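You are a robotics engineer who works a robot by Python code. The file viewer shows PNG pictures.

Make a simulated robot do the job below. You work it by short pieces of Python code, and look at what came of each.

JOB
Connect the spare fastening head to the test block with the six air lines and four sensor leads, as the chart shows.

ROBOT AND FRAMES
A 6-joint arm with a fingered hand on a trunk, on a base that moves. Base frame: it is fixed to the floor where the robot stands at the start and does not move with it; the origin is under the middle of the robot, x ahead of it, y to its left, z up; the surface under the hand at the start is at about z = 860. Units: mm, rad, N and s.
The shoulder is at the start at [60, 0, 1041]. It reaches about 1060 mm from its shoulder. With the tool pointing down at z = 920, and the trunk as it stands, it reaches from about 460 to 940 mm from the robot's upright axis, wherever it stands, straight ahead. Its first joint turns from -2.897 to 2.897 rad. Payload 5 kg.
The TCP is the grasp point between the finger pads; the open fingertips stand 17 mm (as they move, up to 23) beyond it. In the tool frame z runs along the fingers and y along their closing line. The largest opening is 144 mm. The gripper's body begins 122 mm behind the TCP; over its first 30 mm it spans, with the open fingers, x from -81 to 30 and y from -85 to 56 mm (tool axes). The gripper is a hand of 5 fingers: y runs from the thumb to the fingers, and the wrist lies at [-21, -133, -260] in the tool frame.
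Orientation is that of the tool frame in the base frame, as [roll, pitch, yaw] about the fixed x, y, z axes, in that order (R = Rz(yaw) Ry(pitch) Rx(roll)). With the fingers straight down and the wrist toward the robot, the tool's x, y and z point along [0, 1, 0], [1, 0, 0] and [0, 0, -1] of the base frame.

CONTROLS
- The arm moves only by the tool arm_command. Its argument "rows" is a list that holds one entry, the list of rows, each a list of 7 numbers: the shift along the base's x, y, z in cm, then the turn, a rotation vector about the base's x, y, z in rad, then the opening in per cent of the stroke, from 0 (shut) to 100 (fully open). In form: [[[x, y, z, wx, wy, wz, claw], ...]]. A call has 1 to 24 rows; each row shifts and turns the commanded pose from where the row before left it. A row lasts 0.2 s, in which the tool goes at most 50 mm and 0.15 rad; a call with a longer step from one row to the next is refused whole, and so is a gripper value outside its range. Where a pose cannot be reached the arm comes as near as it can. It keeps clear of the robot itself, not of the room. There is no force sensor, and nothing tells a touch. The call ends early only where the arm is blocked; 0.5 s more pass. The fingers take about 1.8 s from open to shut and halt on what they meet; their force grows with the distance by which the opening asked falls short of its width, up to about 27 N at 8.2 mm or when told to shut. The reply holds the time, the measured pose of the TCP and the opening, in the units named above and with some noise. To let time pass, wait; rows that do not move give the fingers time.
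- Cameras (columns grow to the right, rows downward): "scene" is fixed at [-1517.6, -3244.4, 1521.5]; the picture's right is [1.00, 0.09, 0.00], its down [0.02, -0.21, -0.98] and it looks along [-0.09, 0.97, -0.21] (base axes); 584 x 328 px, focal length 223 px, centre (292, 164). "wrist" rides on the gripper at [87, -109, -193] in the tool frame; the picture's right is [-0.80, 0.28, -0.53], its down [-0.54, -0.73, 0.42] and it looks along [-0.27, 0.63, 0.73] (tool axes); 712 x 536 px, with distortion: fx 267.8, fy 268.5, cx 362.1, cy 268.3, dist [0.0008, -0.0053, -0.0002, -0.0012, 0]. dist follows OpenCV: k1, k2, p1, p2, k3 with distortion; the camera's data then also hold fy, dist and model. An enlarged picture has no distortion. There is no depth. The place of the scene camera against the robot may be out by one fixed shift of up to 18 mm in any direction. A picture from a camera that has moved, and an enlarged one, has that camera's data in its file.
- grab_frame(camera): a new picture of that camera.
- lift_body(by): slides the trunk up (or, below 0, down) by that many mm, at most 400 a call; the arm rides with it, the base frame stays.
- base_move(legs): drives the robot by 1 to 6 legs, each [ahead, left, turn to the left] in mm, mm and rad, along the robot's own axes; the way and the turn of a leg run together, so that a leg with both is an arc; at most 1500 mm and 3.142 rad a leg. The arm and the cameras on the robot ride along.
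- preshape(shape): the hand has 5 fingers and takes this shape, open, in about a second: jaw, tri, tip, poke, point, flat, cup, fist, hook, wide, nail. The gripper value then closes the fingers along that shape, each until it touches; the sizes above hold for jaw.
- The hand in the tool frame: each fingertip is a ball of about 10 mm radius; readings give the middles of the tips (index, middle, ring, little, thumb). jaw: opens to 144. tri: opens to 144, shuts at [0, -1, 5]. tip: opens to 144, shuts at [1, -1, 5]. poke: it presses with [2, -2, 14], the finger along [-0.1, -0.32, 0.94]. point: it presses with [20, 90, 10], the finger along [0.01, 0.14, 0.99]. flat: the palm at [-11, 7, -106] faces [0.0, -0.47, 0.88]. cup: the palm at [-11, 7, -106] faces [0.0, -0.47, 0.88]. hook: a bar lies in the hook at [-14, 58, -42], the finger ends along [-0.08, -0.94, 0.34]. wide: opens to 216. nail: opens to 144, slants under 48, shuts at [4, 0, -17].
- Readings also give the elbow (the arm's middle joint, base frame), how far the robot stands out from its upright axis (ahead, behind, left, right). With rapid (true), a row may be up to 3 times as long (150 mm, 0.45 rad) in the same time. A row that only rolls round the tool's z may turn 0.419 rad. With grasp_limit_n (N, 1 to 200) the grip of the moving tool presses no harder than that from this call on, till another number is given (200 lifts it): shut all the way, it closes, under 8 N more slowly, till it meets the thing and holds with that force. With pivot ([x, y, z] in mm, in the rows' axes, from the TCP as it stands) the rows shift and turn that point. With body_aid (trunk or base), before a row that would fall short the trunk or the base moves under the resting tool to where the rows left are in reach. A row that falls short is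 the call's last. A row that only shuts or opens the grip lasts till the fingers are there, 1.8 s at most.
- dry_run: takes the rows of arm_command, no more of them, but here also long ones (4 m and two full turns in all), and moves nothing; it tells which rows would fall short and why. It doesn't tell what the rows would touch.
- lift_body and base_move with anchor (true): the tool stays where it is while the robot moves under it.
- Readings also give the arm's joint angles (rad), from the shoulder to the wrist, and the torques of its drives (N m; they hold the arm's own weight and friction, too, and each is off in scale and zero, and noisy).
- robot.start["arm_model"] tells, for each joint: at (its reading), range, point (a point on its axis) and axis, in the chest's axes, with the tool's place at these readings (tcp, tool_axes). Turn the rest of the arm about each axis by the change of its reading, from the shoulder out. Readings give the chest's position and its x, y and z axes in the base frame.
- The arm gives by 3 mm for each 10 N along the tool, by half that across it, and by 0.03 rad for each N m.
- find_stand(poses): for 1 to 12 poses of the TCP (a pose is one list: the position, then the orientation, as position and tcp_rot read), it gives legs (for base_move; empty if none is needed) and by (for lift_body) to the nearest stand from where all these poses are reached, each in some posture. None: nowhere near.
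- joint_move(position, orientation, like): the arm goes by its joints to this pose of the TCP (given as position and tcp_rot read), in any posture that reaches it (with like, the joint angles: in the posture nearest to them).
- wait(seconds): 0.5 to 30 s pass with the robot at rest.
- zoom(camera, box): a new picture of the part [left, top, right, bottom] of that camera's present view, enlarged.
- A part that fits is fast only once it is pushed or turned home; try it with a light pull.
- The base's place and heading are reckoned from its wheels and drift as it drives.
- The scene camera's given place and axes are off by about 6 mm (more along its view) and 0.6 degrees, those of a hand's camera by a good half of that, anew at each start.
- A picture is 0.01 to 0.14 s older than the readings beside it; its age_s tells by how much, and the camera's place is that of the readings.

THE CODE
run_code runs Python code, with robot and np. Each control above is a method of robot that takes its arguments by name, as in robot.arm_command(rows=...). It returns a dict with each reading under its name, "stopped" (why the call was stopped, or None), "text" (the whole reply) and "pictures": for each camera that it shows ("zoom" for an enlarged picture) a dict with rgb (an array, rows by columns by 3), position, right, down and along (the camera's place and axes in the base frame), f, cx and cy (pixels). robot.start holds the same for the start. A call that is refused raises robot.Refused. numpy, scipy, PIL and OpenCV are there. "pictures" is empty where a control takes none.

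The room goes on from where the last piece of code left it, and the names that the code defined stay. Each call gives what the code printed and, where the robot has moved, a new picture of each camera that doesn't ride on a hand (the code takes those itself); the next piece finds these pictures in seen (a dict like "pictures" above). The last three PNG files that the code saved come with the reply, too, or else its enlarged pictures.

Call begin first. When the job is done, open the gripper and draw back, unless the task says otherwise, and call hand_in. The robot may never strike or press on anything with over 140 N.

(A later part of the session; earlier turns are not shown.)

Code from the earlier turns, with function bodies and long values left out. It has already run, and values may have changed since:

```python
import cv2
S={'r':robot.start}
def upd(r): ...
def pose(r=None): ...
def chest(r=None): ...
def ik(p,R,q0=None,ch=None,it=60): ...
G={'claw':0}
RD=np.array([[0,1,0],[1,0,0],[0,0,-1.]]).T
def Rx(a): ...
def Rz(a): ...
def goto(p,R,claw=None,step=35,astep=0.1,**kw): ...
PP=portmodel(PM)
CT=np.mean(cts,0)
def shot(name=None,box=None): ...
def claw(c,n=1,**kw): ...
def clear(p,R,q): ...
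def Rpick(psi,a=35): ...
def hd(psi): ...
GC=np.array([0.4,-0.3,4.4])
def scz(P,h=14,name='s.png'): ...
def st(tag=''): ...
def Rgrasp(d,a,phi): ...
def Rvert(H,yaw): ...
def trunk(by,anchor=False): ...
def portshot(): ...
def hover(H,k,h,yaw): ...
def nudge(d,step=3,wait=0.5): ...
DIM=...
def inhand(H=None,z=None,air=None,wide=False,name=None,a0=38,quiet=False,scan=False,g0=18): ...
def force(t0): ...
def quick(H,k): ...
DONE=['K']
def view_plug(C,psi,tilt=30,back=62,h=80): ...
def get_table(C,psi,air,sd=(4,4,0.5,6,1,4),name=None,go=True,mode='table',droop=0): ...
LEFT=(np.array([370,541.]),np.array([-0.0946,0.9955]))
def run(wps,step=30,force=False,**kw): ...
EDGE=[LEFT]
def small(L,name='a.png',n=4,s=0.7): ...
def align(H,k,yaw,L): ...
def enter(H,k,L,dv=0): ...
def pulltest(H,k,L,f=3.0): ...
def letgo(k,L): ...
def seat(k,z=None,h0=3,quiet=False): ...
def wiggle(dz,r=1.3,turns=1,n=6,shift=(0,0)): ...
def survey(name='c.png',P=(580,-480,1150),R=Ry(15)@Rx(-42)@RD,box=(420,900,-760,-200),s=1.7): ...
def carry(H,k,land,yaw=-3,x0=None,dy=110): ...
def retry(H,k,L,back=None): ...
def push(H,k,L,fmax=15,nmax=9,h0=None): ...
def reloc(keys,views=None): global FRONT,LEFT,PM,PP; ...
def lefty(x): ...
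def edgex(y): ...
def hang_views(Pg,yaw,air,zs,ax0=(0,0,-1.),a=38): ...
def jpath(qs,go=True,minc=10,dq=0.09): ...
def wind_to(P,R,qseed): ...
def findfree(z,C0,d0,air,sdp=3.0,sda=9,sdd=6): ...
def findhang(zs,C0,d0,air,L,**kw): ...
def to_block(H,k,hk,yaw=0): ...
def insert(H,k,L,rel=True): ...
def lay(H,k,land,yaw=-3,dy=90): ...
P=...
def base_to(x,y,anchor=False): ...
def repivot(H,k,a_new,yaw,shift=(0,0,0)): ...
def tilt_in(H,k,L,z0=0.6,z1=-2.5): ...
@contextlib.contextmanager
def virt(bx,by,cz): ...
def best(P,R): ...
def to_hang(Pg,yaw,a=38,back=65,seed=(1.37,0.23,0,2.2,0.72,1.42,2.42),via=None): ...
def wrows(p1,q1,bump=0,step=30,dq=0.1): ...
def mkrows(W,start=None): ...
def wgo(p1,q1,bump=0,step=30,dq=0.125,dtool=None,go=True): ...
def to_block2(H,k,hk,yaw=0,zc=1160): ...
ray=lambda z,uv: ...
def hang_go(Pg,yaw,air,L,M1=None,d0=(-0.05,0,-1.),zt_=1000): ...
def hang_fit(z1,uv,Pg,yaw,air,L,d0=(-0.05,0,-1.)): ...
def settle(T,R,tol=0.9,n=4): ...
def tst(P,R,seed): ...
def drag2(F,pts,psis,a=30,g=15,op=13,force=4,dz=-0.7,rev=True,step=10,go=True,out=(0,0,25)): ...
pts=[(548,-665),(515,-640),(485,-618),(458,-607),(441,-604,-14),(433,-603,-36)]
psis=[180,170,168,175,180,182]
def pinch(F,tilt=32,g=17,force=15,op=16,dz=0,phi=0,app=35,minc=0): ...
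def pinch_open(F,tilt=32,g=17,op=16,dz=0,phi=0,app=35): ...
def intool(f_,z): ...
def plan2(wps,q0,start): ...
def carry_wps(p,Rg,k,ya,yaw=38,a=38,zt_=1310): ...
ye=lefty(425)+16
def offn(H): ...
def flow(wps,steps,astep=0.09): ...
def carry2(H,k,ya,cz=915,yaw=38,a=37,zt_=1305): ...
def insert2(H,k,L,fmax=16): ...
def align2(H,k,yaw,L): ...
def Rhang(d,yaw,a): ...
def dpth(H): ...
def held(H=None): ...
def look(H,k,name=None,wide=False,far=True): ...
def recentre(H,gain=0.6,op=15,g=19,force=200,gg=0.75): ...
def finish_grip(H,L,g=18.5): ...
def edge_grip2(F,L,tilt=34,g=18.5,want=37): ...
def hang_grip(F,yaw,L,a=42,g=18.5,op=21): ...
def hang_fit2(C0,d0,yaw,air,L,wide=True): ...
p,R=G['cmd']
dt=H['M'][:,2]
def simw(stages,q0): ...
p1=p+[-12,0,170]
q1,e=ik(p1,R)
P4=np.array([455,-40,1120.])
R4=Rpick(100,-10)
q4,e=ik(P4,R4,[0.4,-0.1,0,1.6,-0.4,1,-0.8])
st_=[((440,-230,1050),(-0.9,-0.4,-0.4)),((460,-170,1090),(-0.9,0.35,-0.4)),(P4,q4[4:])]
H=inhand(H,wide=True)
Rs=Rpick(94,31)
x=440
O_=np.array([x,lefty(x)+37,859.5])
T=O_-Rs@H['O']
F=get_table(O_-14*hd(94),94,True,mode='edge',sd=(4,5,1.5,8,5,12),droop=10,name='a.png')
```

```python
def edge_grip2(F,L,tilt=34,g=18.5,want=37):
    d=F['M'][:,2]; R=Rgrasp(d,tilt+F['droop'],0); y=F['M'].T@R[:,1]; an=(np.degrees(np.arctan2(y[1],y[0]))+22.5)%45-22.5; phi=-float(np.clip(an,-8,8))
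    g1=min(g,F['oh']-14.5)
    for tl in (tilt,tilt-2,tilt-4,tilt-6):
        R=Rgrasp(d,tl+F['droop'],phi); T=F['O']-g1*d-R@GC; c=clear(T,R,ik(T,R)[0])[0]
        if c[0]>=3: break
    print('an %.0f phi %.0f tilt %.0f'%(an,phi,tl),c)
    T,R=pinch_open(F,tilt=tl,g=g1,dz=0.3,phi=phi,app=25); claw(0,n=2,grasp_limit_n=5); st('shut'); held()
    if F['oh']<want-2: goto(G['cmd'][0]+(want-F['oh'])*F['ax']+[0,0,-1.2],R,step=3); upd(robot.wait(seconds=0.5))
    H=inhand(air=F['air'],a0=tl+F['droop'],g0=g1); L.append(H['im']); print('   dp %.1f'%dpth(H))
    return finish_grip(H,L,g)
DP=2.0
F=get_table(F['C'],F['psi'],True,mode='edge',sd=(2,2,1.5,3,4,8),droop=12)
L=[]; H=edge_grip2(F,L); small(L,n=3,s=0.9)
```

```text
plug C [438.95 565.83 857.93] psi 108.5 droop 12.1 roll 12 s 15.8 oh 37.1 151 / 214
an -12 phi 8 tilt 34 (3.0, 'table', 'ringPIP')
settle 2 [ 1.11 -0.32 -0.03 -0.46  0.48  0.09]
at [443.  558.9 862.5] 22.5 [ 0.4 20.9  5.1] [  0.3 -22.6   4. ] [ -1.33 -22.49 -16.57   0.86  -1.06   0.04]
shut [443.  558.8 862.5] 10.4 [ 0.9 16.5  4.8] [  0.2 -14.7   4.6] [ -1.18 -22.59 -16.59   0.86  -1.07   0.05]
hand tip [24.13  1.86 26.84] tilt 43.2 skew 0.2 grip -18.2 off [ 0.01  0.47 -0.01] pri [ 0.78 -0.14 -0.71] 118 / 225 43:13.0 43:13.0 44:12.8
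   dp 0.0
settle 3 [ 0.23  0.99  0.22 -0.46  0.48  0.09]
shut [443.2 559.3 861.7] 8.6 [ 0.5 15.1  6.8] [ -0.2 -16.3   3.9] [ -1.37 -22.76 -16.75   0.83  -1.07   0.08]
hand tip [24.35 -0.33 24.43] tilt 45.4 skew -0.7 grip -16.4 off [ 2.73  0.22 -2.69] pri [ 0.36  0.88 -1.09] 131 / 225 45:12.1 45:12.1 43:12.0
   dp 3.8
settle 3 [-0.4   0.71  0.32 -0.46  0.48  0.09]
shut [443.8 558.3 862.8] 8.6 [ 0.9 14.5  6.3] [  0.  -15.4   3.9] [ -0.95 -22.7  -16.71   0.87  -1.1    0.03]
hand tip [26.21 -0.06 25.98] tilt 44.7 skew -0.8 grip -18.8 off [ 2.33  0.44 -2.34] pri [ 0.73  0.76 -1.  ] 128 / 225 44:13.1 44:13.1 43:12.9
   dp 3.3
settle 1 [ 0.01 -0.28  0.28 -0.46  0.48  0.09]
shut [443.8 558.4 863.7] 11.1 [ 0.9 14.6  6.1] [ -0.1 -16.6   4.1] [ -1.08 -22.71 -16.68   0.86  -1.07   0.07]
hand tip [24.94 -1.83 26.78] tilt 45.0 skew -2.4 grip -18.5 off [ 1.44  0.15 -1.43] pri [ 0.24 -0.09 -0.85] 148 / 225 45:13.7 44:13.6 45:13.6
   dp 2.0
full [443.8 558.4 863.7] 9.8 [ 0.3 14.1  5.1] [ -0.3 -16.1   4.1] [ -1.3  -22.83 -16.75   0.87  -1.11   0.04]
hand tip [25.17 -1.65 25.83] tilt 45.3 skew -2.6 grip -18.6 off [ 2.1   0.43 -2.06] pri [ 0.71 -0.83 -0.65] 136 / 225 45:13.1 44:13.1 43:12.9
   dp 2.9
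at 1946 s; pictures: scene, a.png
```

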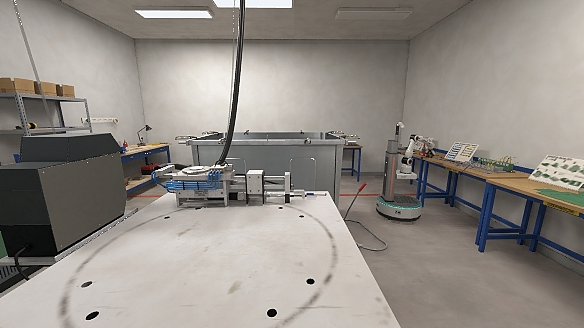

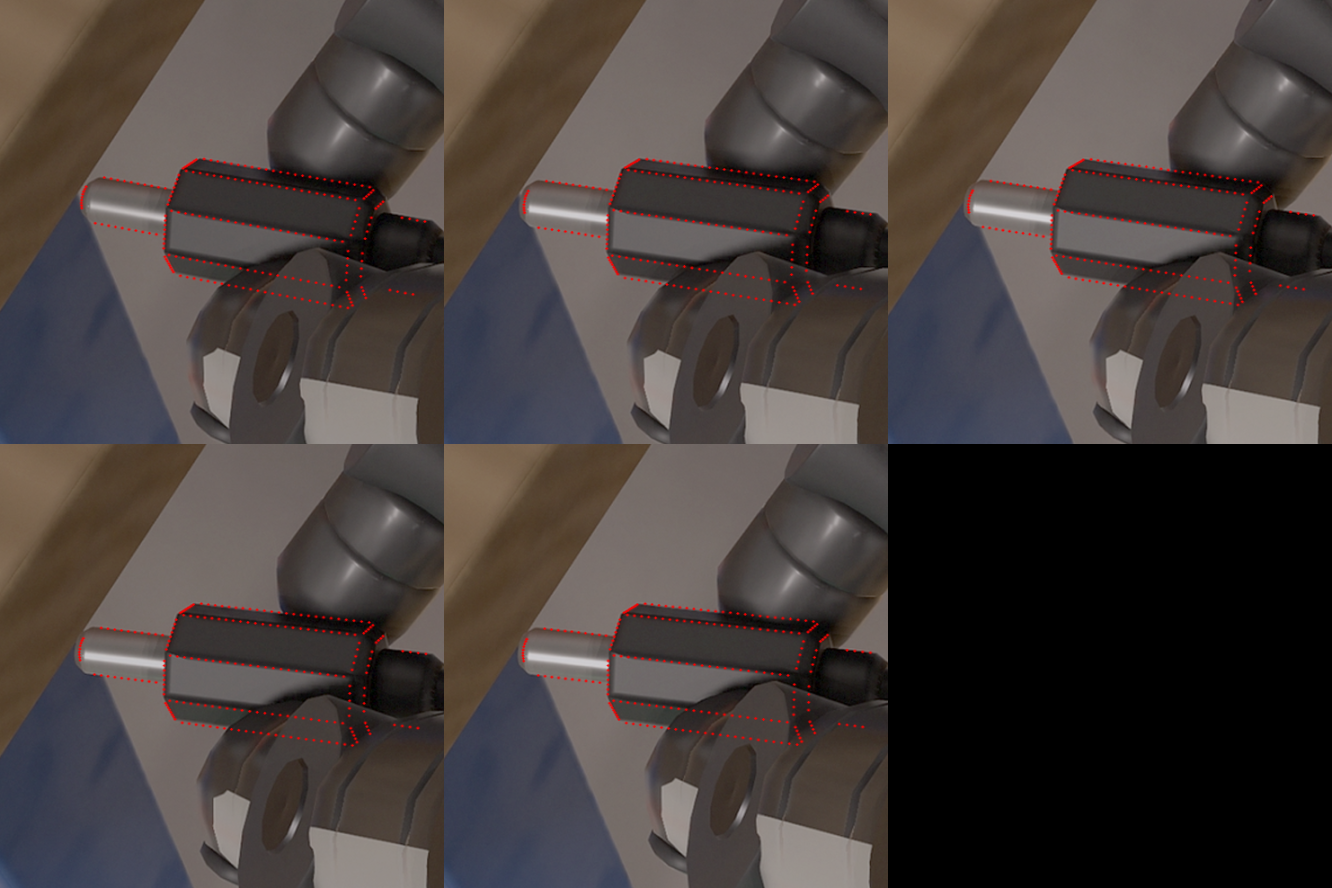

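```python
zq=carry2(H,'E',-125,a=36); held()
H=inhand(H,wide=True); print('dp',dpth(H)); small([H['im']],n=1,s=1); shot('w.png'); scz(np.array([560,-200,900.]),h=20,name='s.png')
```

```text
chest [-110.7, 148.1, 912.2] [444.1 558.1 904. ]
hand tip [29.22 -0.34 21.86] tilt 36.6 skew 0.1 grip -18.3 off [ 1.75  0.03 -2.36] pri [ 0.05 -0.14  0.85] 121 / 218 36:11.2 36:11.0 37:11.0
dp 2.939291788065182
at 1967 s; pictures: scene, a.png, w.png, s.png
```

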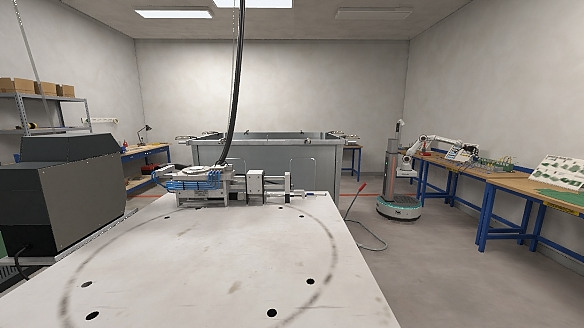

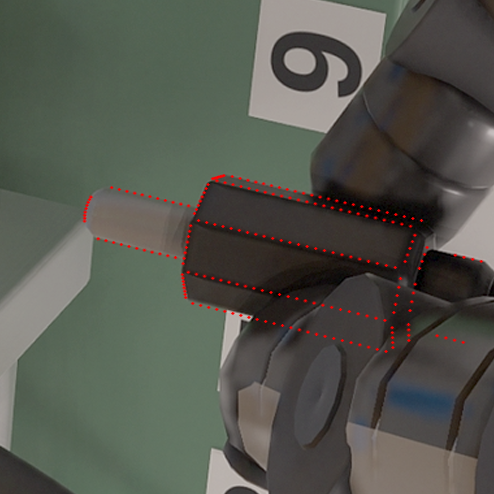

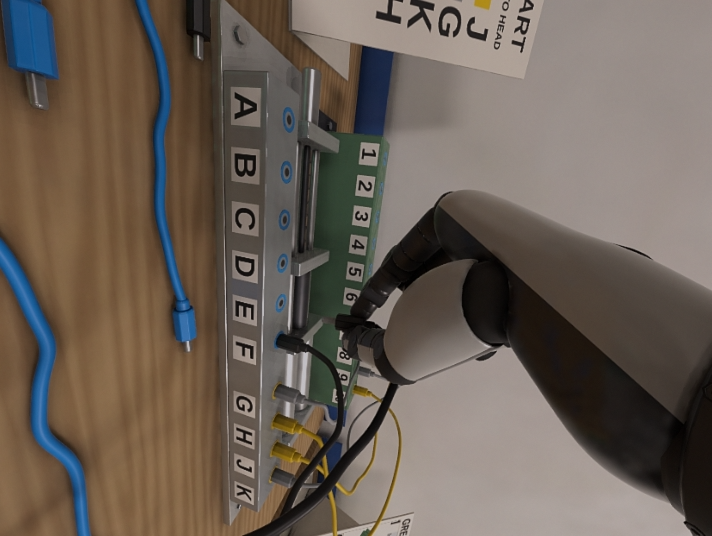

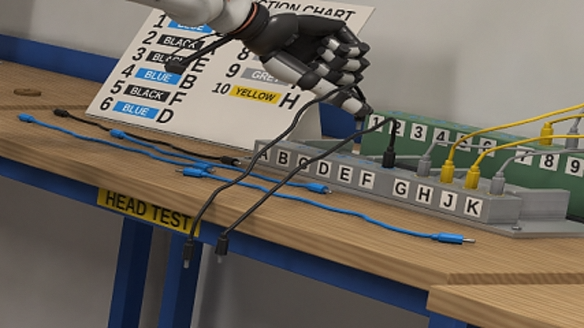

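```python
def align2(H,k,yaw,L):
    R=Rvert(H,yaw); T=PP[k]+[0,0,-13]-R@H['tip']; c=clear(T,R,ik(T,R)[0]); print(c[:2]); assert c[0][0]>2
    hover(H,k,8,yaw); H=look(H,k,wide=True,far=False)
    if np.hypot(*H['d'][:2])>np.radians(6): hover(H,k,7,yaw); H=look(H,k,far=False)
    for it in range(3):
        e=H['e']
        nudge([-e[0]*0.9,-e[1]*0.9,3.0-e[2]]); H=look(H,k,far=False); e=H['e']
        if abs(e@H['l'])<1.0 and abs(e@H['v'])<1.8: break
    L.append(H['im']); return H
def get_in(H,k,L):
    H=enter(H,k,L)
    for it in range(5):
        if H['e'][2]<-1.3: return H,True
        fz=force(H['t0'])[2]
        if fz<2.5: t0=H['t0']; nudge([0,0,-1.5],step=1.5); H=look(H,k,far=False); H['t0']=t0; L.append(H['im']); continue
        H=retry(H,k,L)
    return H,H['e'][2]<-1.3
def push_home(H,k,L,fmax=16):
    t0=H['t0']; h=DIM[H['air']]['Lp']+H['e'][2]; l=H['l'][:2]; sh=np.clip((H['d'][:2]@l)*22,-1.5,1.5)*l; fz=force(t0)[2]
    for i in range(12):
        held(); dz=3.5 if fz<9 else (2 if fz<fmax else 0)
        wiggle(dz,r=1.1 if i else 0.6,shift=sh); held(); f_=force(t0); fz=f_[2]; Fs=seat(k,portshot(),h0=max(0,h-1.5),quiet=True); h=Fs['h']
        top=np.radians([Fs['x'][4],-Fs['x'][3]])*22; sh=np.clip(-(top@l)*0.7,-1.5,1.5)*l if h>0.8 else np.zeros(2)
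        print('gap %.1f lean'%h,Fs['x'][3:5],'s %.1f'%Fs['s'],'F',f_,'z %.1f'%pose()[0][2])
        if h<0.6 and fz>12: break
    L.append(Fs['im'])
    if h>0.8: print('NOT HOME'); return False
    pulltest(H,k,[],f=2.5); letgo(k,[]); Fs=seat(k,h0=0); L.append(Fs['im'])
    ok=Fs['h']<0.9 and Fs['s']>6
    if not ok: DONE.remove(k)
    return ok
L=[]
try:
    H=align2(H,'E',38,L); H,ok=get_in(H,'E',L); print('entered',ok)
    if ok: print('home',push_home(H,'E',L))
finally:
    if L: small(L,n=3,s=0.9)
```

```text
[(7.0, 'head', 'idxmid'), (75.0, 'table', 'thIP')]
hand tip [27.68  0.59 25.37] tilt 40.7 skew 1.5 grip -19.6 off [ 0.86  0.62 -1.03] pri [1.04 0.13 0.77] 117 / 218 41:9.1 41:9.1 41:9.0
rings [('E', np.float64(0.97))] dx [-0.25 -0.58  0.05] [ 0.06 -0.03  0.02] res 0.08762759172937436
tip-port [ 3.29 -1.48  9.2 ] depth 3.61 lat -0.03 lean [ 3.62 -2.07]
   dp 1.3 s 9.1
hand tip [24.66 -2.02 27.61] tilt 45.7 skew -2.8 grip -19.6 off [ 0.94  0.7  -0.87] pri [ 1.16 -0.28  0.59] 117 / 216 46:8.9 49:8.8 45:8.3
rings [('E', np.float64(0.97))] dx [ 0.11 -0.12  0.04] [0.01 0.01 0.  ] res 0.020008366252172824
tip-port [ 1.06 -4.61  4.65] depth 2.83 lat -3.79 lean [ 3.38 -8.58]
   dp 1.3 s 8.9
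hand tip [23.57 -0.39 28.7 ] tilt 51.9 skew 0.8 grip -18.8 off [ 2.19 -0.12 -1.71] pri [-0.21  0.07  0.82] 109 / 198 51:9.4 51:9.3 51:9.2
rings [('E', np.float64(0.89))] dx [-0.21 -0.63  0.08] [ 0.07 -0.02  0.01] res 0.10192064024138292
tip-port [ 2.05 -0.23  2.99] depth 1.96 lat 0.65 lean [  9.81 -11.09]
   dp 2.8 s 9.4
hand tip [20.78 -1.35 31.23] tilt 55.4 skew -2.1 grip -19.8 off [ 1.36  0.4  -0.92] pri [0.66 0.21 0.63] 124 / 214 56:8.7 57:8.7 56:8.7
rings [('E', np.float64(0.94))] dx [-0.43 -1.12  0.11] [ 0.12 -0.05  0.02] res 0.14737616808222712
tip-port [ 3.57 -3.79  3.07] depth 4.83 lat -1.95 lean [  9.59 -15.41]
   dp 1.6 s 8.7
free [ 714.9 -187.5  948.2] 9.1 [ 1.  12.8  4.8] [ -0.8 -14.6   3.5] [ -1.34 -29.65 -17.8    0.76  -1.13   0.36]
in [ 712.9 -184.2  943.8] 9.1 [ 1.  12.8  4.8] [  0.7 -14.8   2.9] [ -0.74 -27.45 -16.23   0.74  -0.97   0.39]
F [-0.06  0.79  2.63]
hand tip [20.63 -0.44 31.82] tilt 56.9 skew -0.5 grip -20.0 off [ 1.07  0.46 -0.69] pri [ 0.76  0.55 -0.4 ] 115 / 212 58:9.5 58:9.4 57:9.4
rings [('E', np.float64(0.83)), ('D', np.float64(0.69))] dx [-0.18  0.03 -0.26] [-0.02 -0.03  0.02] res 0.3074196293653992
tip-port [ 0.85 -0.43 -2.02] depth 0.95 lat -0.03 lean [ 11.85 -15.67]
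   dp 1.3 s 9.5
entered True
gap 9.8 lean [-12.93  -3.39] s 6.6 F [0.76 2.52 6.8 ] z 943.0
gap 9.2 lean [-11.75  -3.59] s 6.5 F [0.89 4.39 9.95] z 941.5
gap 9.0 lean [-11.37  -4.95] s 6.7 F [ 1.98  5.27 12.26] z 941.1
gap 5.0 lean [-1.38 15.16] s 6.4 F [ 2.14  6.84 13.69] z 941.4
gap 8.1 lean [-7.18 -4.33] s 6.4 F [ 2.63  7.01 16.01] z 940.9
gap 7.9 lean [-5.63 -4.54] s 6.8 F [ 2.81  7.46 15.12] z 940.2
gap 7.6 lean [-4.25 -5.84] s 7.2 F [ 4.88  7.23 15.88] z 939.8
gap 7.5 lean [-4.62 -6.04] s 7.2 F [ 4.43  7.63 18.27] z 938.5
gap 7.6 lean [-3.82 -6.04] s 7.4 F [ 4.53  7.69 18.21] z 938.3
gap 7.5 lean [-4.15 -6.81] s 7.0 F [ 4.69  7.67 17.16] z 938.3
gap 7.4 lean [-2.9  -5.89] s 7.1 F [ 6.61  7.75 17.03] z 939.1
gap 7.4 lean [-3.07 -6.79] s 7.5 F [ 5.63  7.7  18.28] z 938.9
NOT HOME
home False
at 2020 s; pictures: scene, a.png
```

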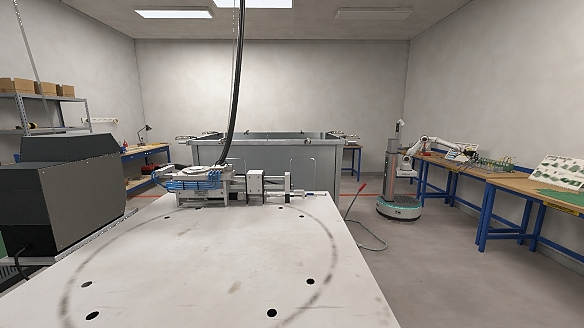

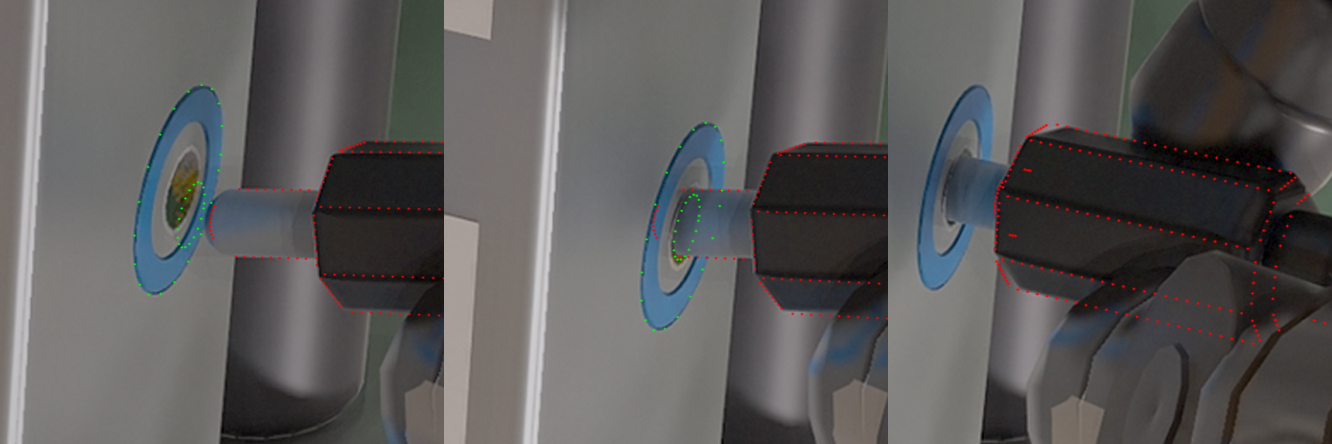

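```python
t0=H['t0']; L=[]
def stat(k,h0):
    held(); f_=force(t0); Fs=seat(k,portshot(),h0=h0,quiet=True); top=np.array([Fs['x'][4],-Fs['x'][3]])
    print('gap %.1f top'%Fs['h'],top,'s %.1f'%Fs['s'],'F',f_,'tcp',pose()[0],'cmd',G['cmd'][0]); return Fs,f_,top
nudge([2,2,8],step=2); Fs,f_,top=stat('E',7)
nudge([2,1,0],step=2); Fs,f_,top=stat('E',7); L.append(Fs['im']); H=inhand(H,wide=True); L.append(H['im']); print(pose()[1]@H['M'][:,2], pose()[0]+pose()[1]@H['O']-PP['E']); small(L,n=2,s=1)
```

```text
gap 7.7 top [-5.59  2.91] s 7.5 F [2.07 5.32 8.85] tcp [ 709.7 -189.4  939.7] cmd [ 709.63 -192.92  931.37]
gap 8.3 top [-6.85  4.64] s 7.4 F [0.74 4.11 8.45] tcp [ 710.2 -189.2  939.8] cmd [ 711.63 -191.92  931.37]
hand tip [19.43  6.04 30.82] tilt 55.2 skew 8.2 grip -18.5 off [ 0.45  0.8  -0.45] pri [1.33 3.45 0.16] 116 / 221 56:8.2 57:8.1 56:8.0
[ 0.31 -0.15 -0.94] [-1.78  0.72  8.87]
at 2023 s; pictures: scene, a.png
```

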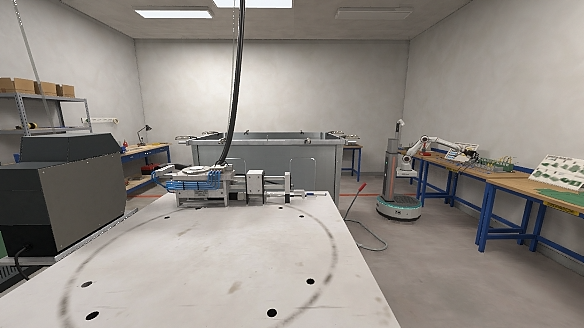

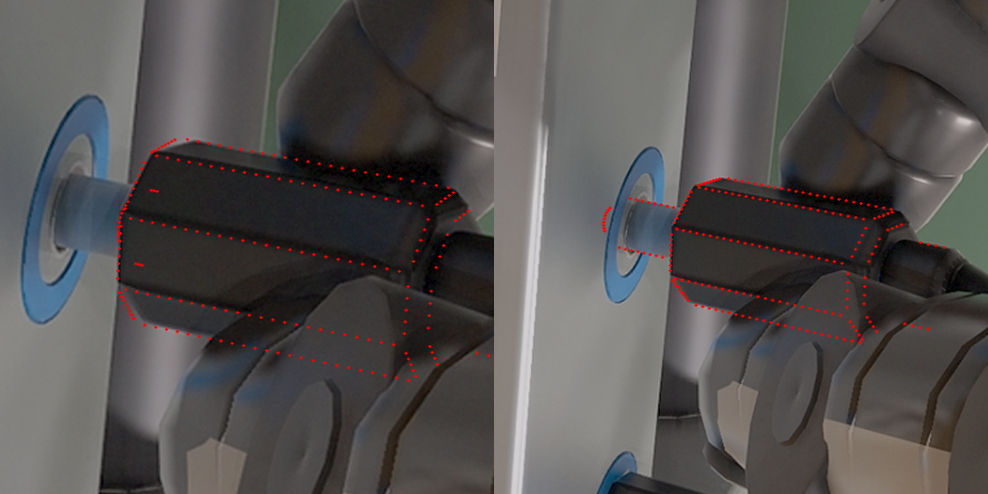

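```python
def over(k):
    p,R=pose(); r=S['r']; mid=(np.array(r['fingertips'][0])+np.array(r['fingertips'][4]))/2; mid=0.5*mid+0.5*np.array([0.5,-0.5,5.0]); a=np.radians(40); c=p+R@(mid+1.5*np.array([np.sin(a),0,-np.cos(a)]))
    return c-PP[k]
print(over('E')); L=[]
nudge([0,0,3],step=2,wait=0)
for i in range(3):
    o=over('E'); print('over',o)
    if np.hypot(*o[:2])<1.2: break
    nudge(np.r_[-np.clip(o[:2],-5,5)*0.9,0.3],step=1.5); Fs,f_,top=stat('E',7); L.append(Fs['im'])
small(L,n=3,s=0.9)
```

```text
[-9.2   3.15 26.13]
over [-9.1   3.06 26.72]
gap 9.5 top [-6.47  2.05] s 9.0 F [-0.69  4.12  5.02] tcp [ 713.1 -192.8  941. ] cmd [ 716.13 -194.68  934.67]
over [-6.33 -0.45 27.32]
gap 8.0 top [-3.4   2.11] s 8.7 F [-2.29  2.55  2.11] tcp [ 717.6 -193.   939.5] cmd [ 720.63 -194.27  934.97]
over [-1.85 -0.7  25.98]
gap 7.3 top [2.2  2.06] s 7.7 F [-1.59  1.96 -0.17] tcp [ 718.4 -193.6  937.5] cmd [ 722.3  -193.64  935.27]
at 2029 s; pictures: scene, a.png
```

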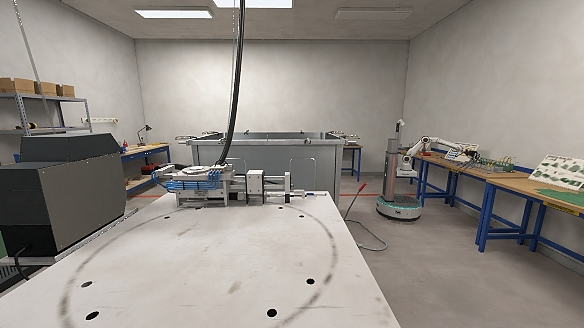

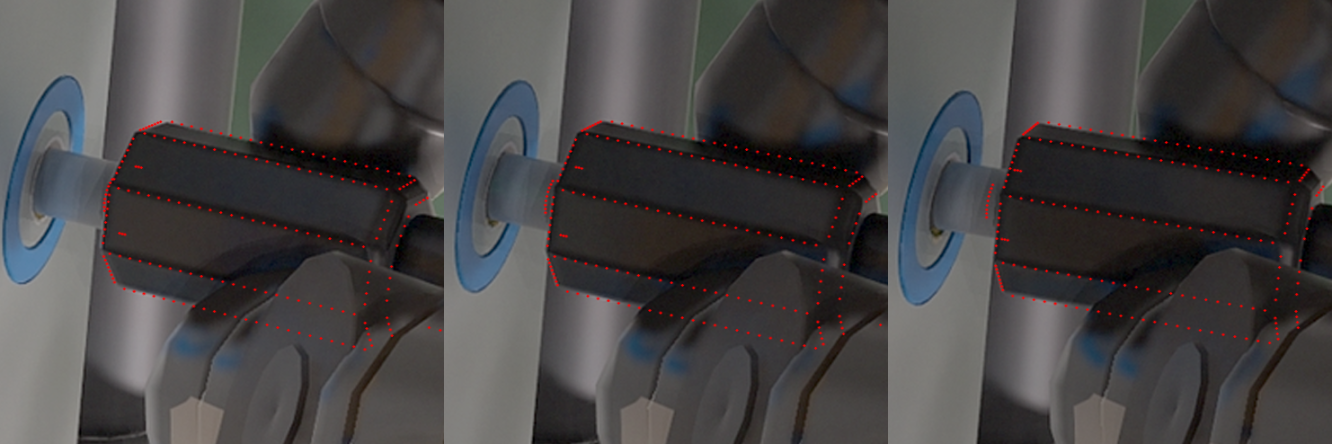

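```python
def push_home(H,k,L,fmax=16,h=None):
    t0=H['t0']; h=DIM[H['air']]['Lp']+H['e'][2] if h is None else h; l=H['l'][:2]; v=H['v'][:2]
    for i in range(3):
        o=over(k)[:2]
        if np.hypot(*o)<2.8: break
        print('over',o); nudge(np.r_[-np.clip(o,-5,5)*0.8,-0.7],step=1.5)
    fz=force(t0)[2]; sh=np.zeros(2)
    for i in range(12):
        held(); dz=3.5 if fz<9 else (2 if fz<fmax else 0)
        wiggle(dz,r=1.1 if i else 0.6,shift=sh); held(); f_=force(t0); fz=f_[2]; Fs=seat(k,portshot(),h0=max(0,h-1.5),quiet=True); h=Fs['h']
        top=np.radians([Fs['x'][4],-Fs['x'][3]])*22; o=over(k)[:2]
        sh=(np.clip(-(0.4*top@l+0.3*o@l),-1.5,1.5)*l+np.clip(-(0.15*top@v+0.45*o@v),-1.5,1.5)*v) if h>0.8 else np.zeros(2)
        print('gap %.1f top'%h,top,'over',o,'s %.1f'%Fs['s'],'F',f_,'z %.1f'%pose()[0][2])
        if h<0.6 and fz>12: break
    L.append(Fs['im'])
    if h>0.8: print('NOT HOME'); return False
    pulltest(H,k,[],f=2.5); letgo(k,[]); Fs=seat(k,h0=0); L.append(Fs['im'])
    ok=Fs['h']<0.9 and Fs['s']>6
    if not ok: DONE.remove(k)
    return ok
def _mk(k):
    p,R=pose(); v=PP[k]-(p+R@CT); v[2]=0; v/=np.linalg.norm(v); return v,np.array([-v[1],v[0],0])
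H['v'],H['l']=_mk('E'); H['t0']=t0
L=[]
try: print(push_home(H,'E',L,h=7.3))
finally:
    if L: small(L,n=2,s=1)
```

```text
gap 6.4 top [1.65 0.13] over [ 0.5 -1.4] s 8.0 F [-1.88  1.41  3.54] z 937.6
gap 4.8 top [ 1.6  -0.08] over [ 0.51 -0.77] s 8.6 F [-0.81  0.93  6.38] z 935.8
gap 3.8 top [1.16 0.29] over [-2.09 -0.47] s 7.9 F [0.83 0.28 9.26] z 935.0
gap 0.2 top [-0.17  0.52] over [-0.58 -1.47] s 8.5 F [0.5  0.01 7.45] z 930.9
gap 0.3 top [-0.14  0.06] over [-0.75 -1.83] s 8.2 F [ 1.44 -1.51 11.72] z 930.5
gap 0.4 top [-0.31  0.11] over [-1.6 -2. ] s 8.2 F [ 2.45 -1.8  14.25] z 931.3
pull 931.9:3.8 932.1:1.0 932.3:-0.4 932.9:-2.3 933.0:-4.2
seat E gap -0.1 xy [ 0.24 -0.12] lean [1.02 1.76] s 13.5
True
at 2054 s; pictures: scene, a.png
```

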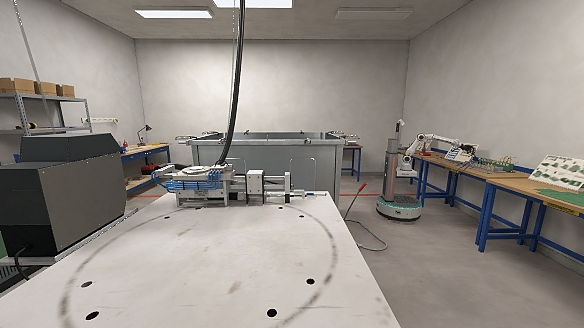

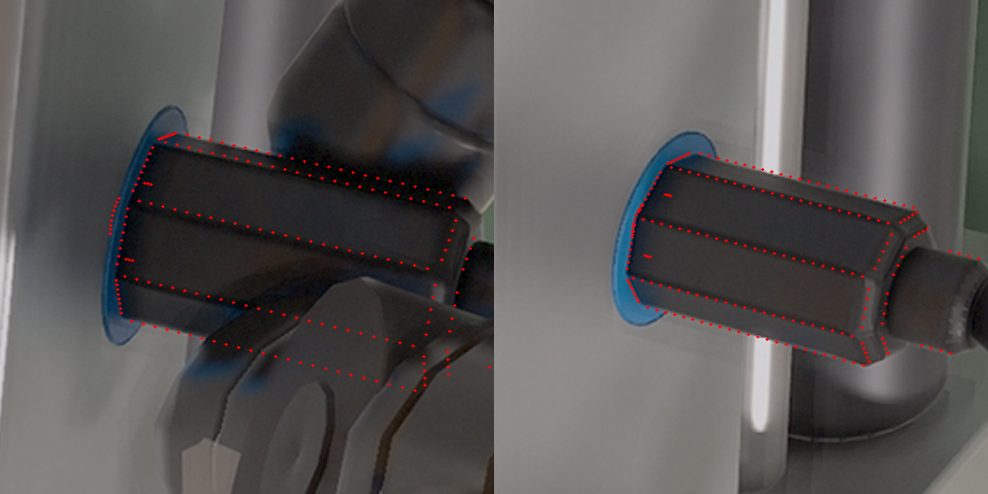

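```python
p,R=G['cmd']; run([(p+[-30,20,100],R)])
d1=survey('c.png',P=(520,-130,1180),R=Rz(15)@Rx(-25)@RD,box=(340,780,-560,150),s=1.4); scz(np.array([560,-200,900.]),h=20,name='s.png')
```

```text
at 2058 s; pictures: scene, c.png, s.png
```

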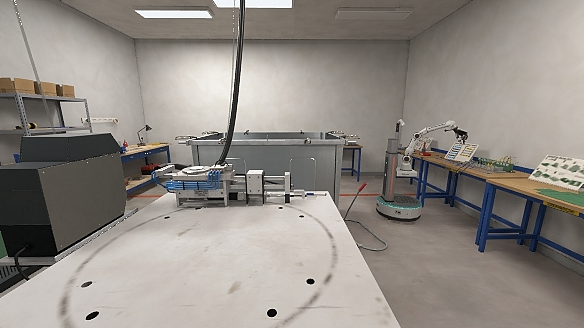

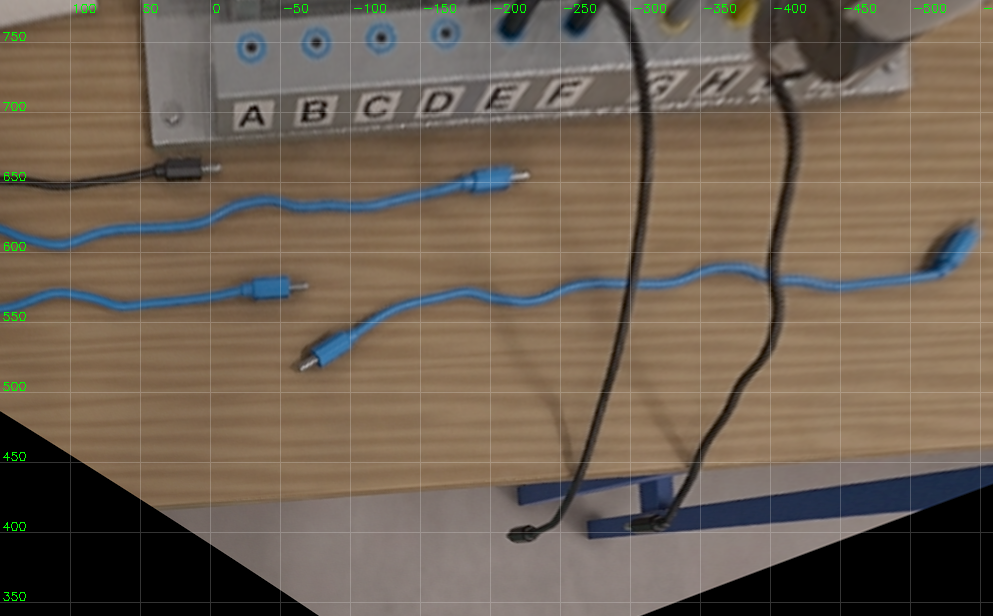

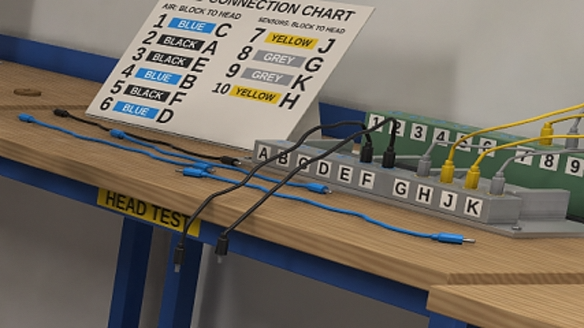

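```python
trunk(880-chest()[0][2],True)
P,R=view_plug(np.array([531,-85.]),120,back=50); run([(P+[0,0,80],R),(P,R)]); upd(robot.wait(seconds=0.5))
F=get_table([531,-85],124,True,go=False,name='a.png')
ye=lefty(462)+20
pts=[(515,-58),(492,0),(475,100),(466,250),(462,400),(462,500),(462,ye)]; psis=[118,108,100,96,94,94,94]
print(drag2(F,pts,psis,rev=False,g=21,go=False))
```

```text
chest [-110.7, 148.5, 880.8] [ 518.5 -130.8 1182.6]
wp [ 562.93 -124.3  1027.  ] q [ 0.67  0.94  0.    0.33 -0.05  2.42 -1.63] err 49.7 jump 0.24 |j6| 1.60 lim 0.20 (142.0, 'head', 'ringPIP')
wp [ 562.93 -124.3   947.  ] q [ 0.67  1.03  0.    0.33 -0.04  2.36 -1.67] err 39.8 jump 0.03 |j6| 2.36 lim 0.30 (78.0, 'head', 'ringPIP')
Traceback (most recent call last):
  File "code196", line 2, in <module>
    P,R=view_plug(np.array([531,-85.]),120,back=50); run([(P+[0,0,80],R),(P,R)]); upd(robot.wait(seconds=0.5))
                                                     ~~~^^^^^^^^^^^^^^^^^^^^^^^^
  File "code63", line 22, in run
    if not ok and not force: plan(wps); raise RuntimeError('plan not ok')
                                        ^^^^^^^^^^^^^^^^^^^^^^^^^^^^^^^^^
RuntimeError: plan not ok
at 2059 s; pictures: scene
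```

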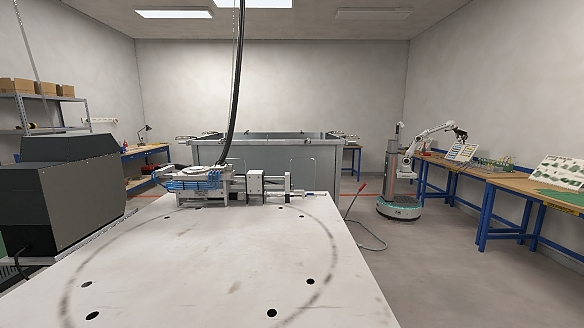

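```python
P,R=view_plug(np.array([531,-85.]),112,tilt=10,back=40,h=75); run([(P+[0,0,70],R),(P,R)]); upd(robot.wait(seconds=0.5))
F=get_table([531,-85],124,True,go=False,name='a.png')
ye=lefty(462)+20
pts=[(515,-58),(492,0),(475,100),(466,250),(462,400),(462,500),(462,ye)]; psis=[118,108,100,96,94,94,94]
print(drag2(F,pts,psis,a=14,rev=False,g=19,go=False))
```

```text
plug C [529.8  -88.96 867.18] psi 122.3 droop 0.6 roll -1 s 18.4 oh 0.0 189 / 245
wp [533.5  -94.25 913.14] q [ 0.62  0.6   0.    1.05  0.13  1.78 -1.73] err 0.0 jump 0.11 |j6| 1.71 lim 1.00 (63.0, 'table', 'thIP')
wp [533.5  -94.25 890.14] q [ 0.62  0.6   0.    1.1   0.16  1.72 -1.74] err 0.0 jump 0.06 |j6| 1.72 lim 1.07 (40.0, 'table', 'thIP')
wp [533.5  -94.25 878.14] q [ 0.62  0.6   0.    1.13  0.18  1.69 -1.75] err 0.0 jump 0.03 |j6| 1.69 lim 1.09 (28.0, 'table', 'thIP')
wp [515.95 -59.14 878.14] q [ 0.6   0.45  0.    1.36  0.26  1.53 -1.66] err 0.0 jump 0.23 |j6| 1.53 lim 1.21 (28.0, 'table', 'thIP')
wp [492.73  -1.29 878.14] q [ 0.53  0.22  0.    1.67  0.37  1.26 -1.43] err 0.0 jump 0.17 |j6| 1.26 lim 0.90 (28.0, 'table', 'thIP')
wp [475.55  98.62 878.14] q [ 0.34  0.    0.    1.93  0.43  0.98 -1.09] err 0.0 jump 0.10 |j6| 0.98 lim 0.63 (28.0, 'table', 'thIP')
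wp [466.45 248.59 878.14] q [-0.03 -0.12  0.    2.06  0.27  0.7  -0.49] err 0.0 jump 0.12 |j6| 0.70 lim 0.51 (28.0, 'table', 'thIP')
wp [462.4  398.57 878.14] q [-0.41 -0.05  0.    1.99 -0.17  0.6   0.26] err 0.0 jump 0.13 |j6| 0.60 lim 0.51 (28.0, 'table', 'thIP')
wp [462.4  498.57 878.14] q [-0.61  0.08  0.    1.85 -0.42  0.65  0.61] err 0.0 jump 0.10 |j6| 0.61 lim 0.61 (28.0, 'table', 'thIP')
wp [462.4  563.39 878.14] q [-0.71  0.18  0.    1.72 -0.54  0.71  0.75] err 0.0 jump 0.08 |j6| 0.68 lim 0.78 (28.0, 'table', 'thIP')
True
at 2062 s; pictures: scene, a.png
```

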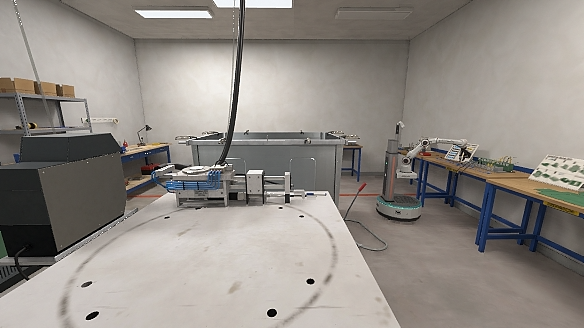

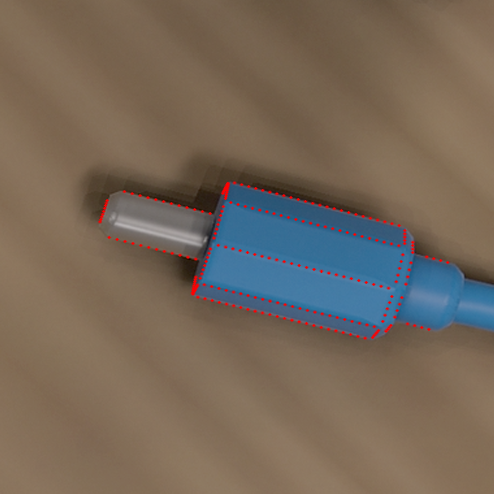

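```python
z=drag2(F,pts[:5]+[(462,470)],psis[:6],a=14,rev=False,g=21,step=14); L=[cv2.resize(z['rgb'][:,86:625],(494,494))]
F=get_table([462,474],94,True,sd=(4,7,0.5,8,1,6)); L.append(F['im']); small(L,n=2,s=1); scz(np.array([560,150,900.]),h=26,name='s.png')
```

```text
settle 1 [-0.17  0.04 -0.74  0.14 -0.15  0.05]
down [534.  -95.7 878.2] 19.4 [ 1.1 19.6  4.7] [  0.7 -20.7   3.9] [ -2.23 -29.04 -14.57   1.92   0.95   0.18]
shut [534.  -95.5 878.1] 11.3 [ 0.8 14.3  5.4] [ -0.5 -15.7   4.1] [ -1.62 -28.81 -14.55   2.05   0.83   0.08]
drag [516.8 -57.9 878.1] 11.3 [ 0.8 14.3  5.4] [ -0.3 -15.    4.5] [ -1.81 -24.86 -14.26   1.62   1.     0.11]
drag [492.7  -0.5 878.3] 11.4 [ 0.8 14.3  5.4] [ -0.3 -15.    4.5] [ -1.76 -20.35 -14.57   1.53   0.5    0.08]
drag [475.8 101.3 877.8] 10.2 [ 0.8 15.   6.3] [  0.5 -15.3   4.6] [ -1.28 -16.46 -15.37   1.29  -0.12   0.1 ]
drag [467.4 248.8 879.3] 7.9 [ 1.2 15.1  6.2] [  0.5 -15.3   4.6] [ -1.6  -14.88 -15.4    0.73  -1.19   0.14]
drag [464.4 399.8 878.4] 7.9 [ 1.2 15.1  6.2] [  0.5 -15.3   4.6] [ -2.3  -16.65 -15.67  -0.07  -2.01   0.16]
drag [463.2 470.6 878.5] 7.9 [ 1.2 15.1  6.2] [  0.5 -15.3   4.6] [ -1.86 -18.33 -15.29  -0.29  -1.97   0.18]
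plug C [463.68 475.28 867.02] psi 101.1 droop -0.0 roll -5 s 18.1 oh 0.0 207 / 227
at 2085 s; pictures: scene, a.png, s.png
```

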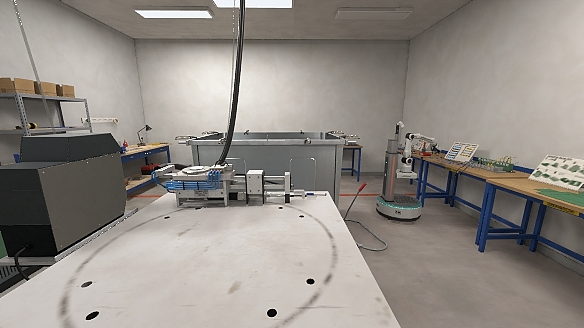

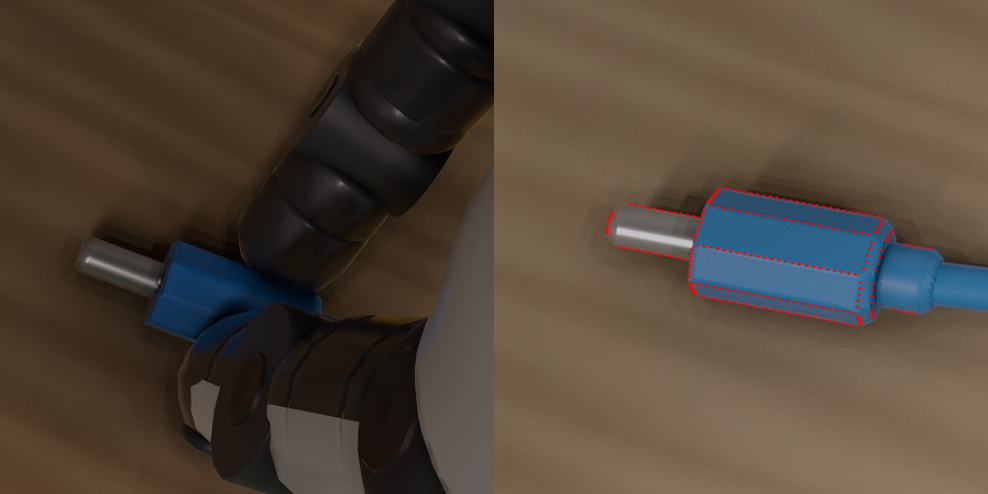

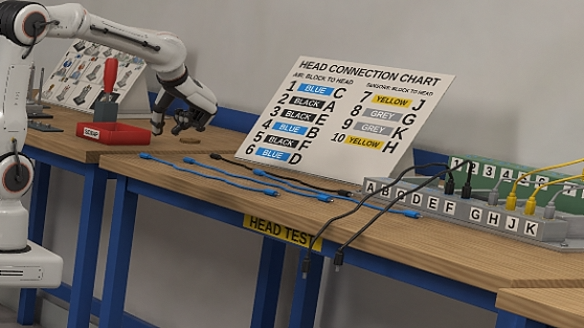

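```python
DP=1.6
def to_edge(F,x,L,a=14):
    ye=lefty(x)+17.5; y0=F['C'][1]; x0=F['C'][0]; pts=[(x0+(x-x0)*s,y0+(ye-y0)*s) for s in (0.4,0.75,1.0)]; psis=[F['psi']+(94-F['psi'])*s for s in (0.5,1,1)]
    z=drag2(F,pts,psis,a=a,rev=False,g=21,step=12); EDGE[0]=LEFT
    F=get_table([x,ye+6],95,True,mode='edge',sd=(3,5,1.5,7,5,10),droop=10); L.append(F['im']); return F
L=[]
try:
    F=to_edge(F,462,L); assert F['s']>9 and 26<F['oh']<44
    H=edge_grip2(F,L)
finally: small(L,n=3,s=0.9)
```

```text
settle 0 [-0.4  -0.15 -0.94 -0.06 -0.1  -0.  ]
down [466.  467.3 879.1] 18.8 [ 1.2 19.7  6.2] [  0.  -20.8   3.9] [ -1.01 -19.05 -16.8   -0.25  -2.07   0.13]
shut [466.2 467.2 879.1] 8.6 [ 2.1 12.4  6.1] [ -0.2 -17.    4.5] [ -1.37 -19.76 -16.24  -0.13  -2.13   0.17]
drag [463.5 510.1 878. ] 7.7 [ 1.5 12.2  5.9] [ -0.2 -17.    4.5] [ -1.79 -19.49 -16.04  -0.32  -2.     0.17]
drag [464.  539.8 879.1] 7.5 [ 1.5 12.2  5.9] [ -0.6 -15.8   3.5] [ -1.87 -20.45 -15.9   -0.65  -2.02   0.13]
drag [461.1 561.4 876.4] 6.3 [1.8 9.2 4.7] [  0.3 -12.1   3.3] [ -0.53 -22.33 -16.99  -0.83  -2.08   0.1 ]
plug C [460.14 565.82 860.02] psi 102.5 droop 8.5 roll -21 s 15.3 oh 35.1 164 / 184
an 21 phi -8 tilt 34 (5.0, 'table', 'thIP')
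settle 2 [ 0.2   0.48  0.68  0.13  0.06 -0.51]
at [461.8 559.2 865.1] 22.8 [-0.4 21.9  5.5] [  1.  -22.6   3.9] [  2.47 -19.14 -13.75  -0.46  -1.41  -0.42]
shut [463.1 557.4 865.3] 7.3 [ 1.  14.9  6. ] [  1.7 -16.2   5.2] [ -0.16 -20.43 -15.94   0.39  -0.72  -0.06]
hand tip [23.18  1.23 28.06] tilt 46.2 skew 2.5 grip -17.2 off [ 0.16  0.13 -0.16] pri [ 0.22  0.35 -0.82] 127 / 225 46:9.8 46:9.8 46:9.7
   dp 0.2
settle 3 [-0.81  1.12  0.99  0.55  0.4  -0.79]
shut [465.7 554.7 862.2] 6.9 [ 0.8 11.9  5.9] [  6.5 -17.9   4.3] [  2.54 -18.11 -13.61  -0.22  -1.7   -0.5 ]
hand tip [27.33 -1.58 27.9 ] tilt 48.9 skew 2.0 grip -18.6 off [ 2.16 -0.13 -1.88] pri [-0.22 -1.76 -0.99] 122 / 214 49:9.0 49:9.0 49:8.9
   dp 2.9
settle 3 [ 0.75  0.99  1.49  1.02  0.45 -1.54]
shut [462.  548.4 858.5] 10.2 [ 1.1 13.9  6.1] [ 11.8 -16.2   3.4] [  6.5  -12.7   -8.92  -1.36  -3.4   -1.14]
hand tip [34.69  1.11 26.73] tilt 46.8 skew 3.0 grip -21.2 off [ 4.04 -0.02 -3.79] pri [-0.03 -3.27 -3.89] 154 / 223 47:6.6 47:6.6 47:6.2
   dp 5.5
settle 3 [ 0.72 -0.99  1.63  1.24  0.52 -1.83]
shut [458.5 545.5 860. ] 0.3 [ 2.6 15.6  8.3] [ 14.  -14.5   5.1] [ 13.19 -10.5   -5.23  -2.43  -5.36  -1.58]
hand tip [35.55  1.8  29.96] tilt 47.5 skew 1.0 grip -21.4 off [ 3.21  0.22 -2.95] pri [ 0.37 -3.97  3.26] 132 / 223 48:6.1 47:6.1 48:6.0
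   dp 4.4
settle 3 [-1.81  2.73 -0.64  0.4   0.15 -0.4 ]
shut [456.  550.6 860.5] 25.3 [ 1.1 18.5  4.4] [ 11.2 -17.1   3. ] [  4.97 -16.53 -12.85  -0.64  -2.67  -0.71]
hand tip [32.92  1.55 29.03] tilt 47.1 skew 1.3 grip -22.6 off [ 1.72 -0.39 -1.59] pri [-0.66 -3.69  4.03] 118 / 223 47:6.6 47:6.6 47:6.6
   dp 2.3
settle 3 [ 1.51  0.18 -0.47  0.13  0.06 -0.23]
shut [456.9 553.8 859.8] 25.6 [ 1.2 18.9  3.8] [  7.6 -13.6   2. ] [  0.88 -17.33 -12.94  -0.31  -1.09  -0.4 ]
hand tip [27.19  4.06 29.74] tilt 50.8 skew 1.9 grip -21.0 off [ 0.53 -0.15 -0.43] pri [-0.24 -1.73 -2.92] 135 / 223 50:9.0 50:9.0 50:8.9
   dp 0.7
Traceback (most recent call last):
  File "code199", line 9, in <module>
    H=edge_grip2(F,L)
  File "code189", line 11, in edge_grip2
    return finish_grip(H,L,g)
  File "code182", line 18, in finish_grip
    else: raise RuntimeError('not centred')
          ^^^^^^^^^^^^^^^^^^^^^^^^^^^^^^^^^
RuntimeError: not centred
at 2147 s; pictures: scene, a.png
```

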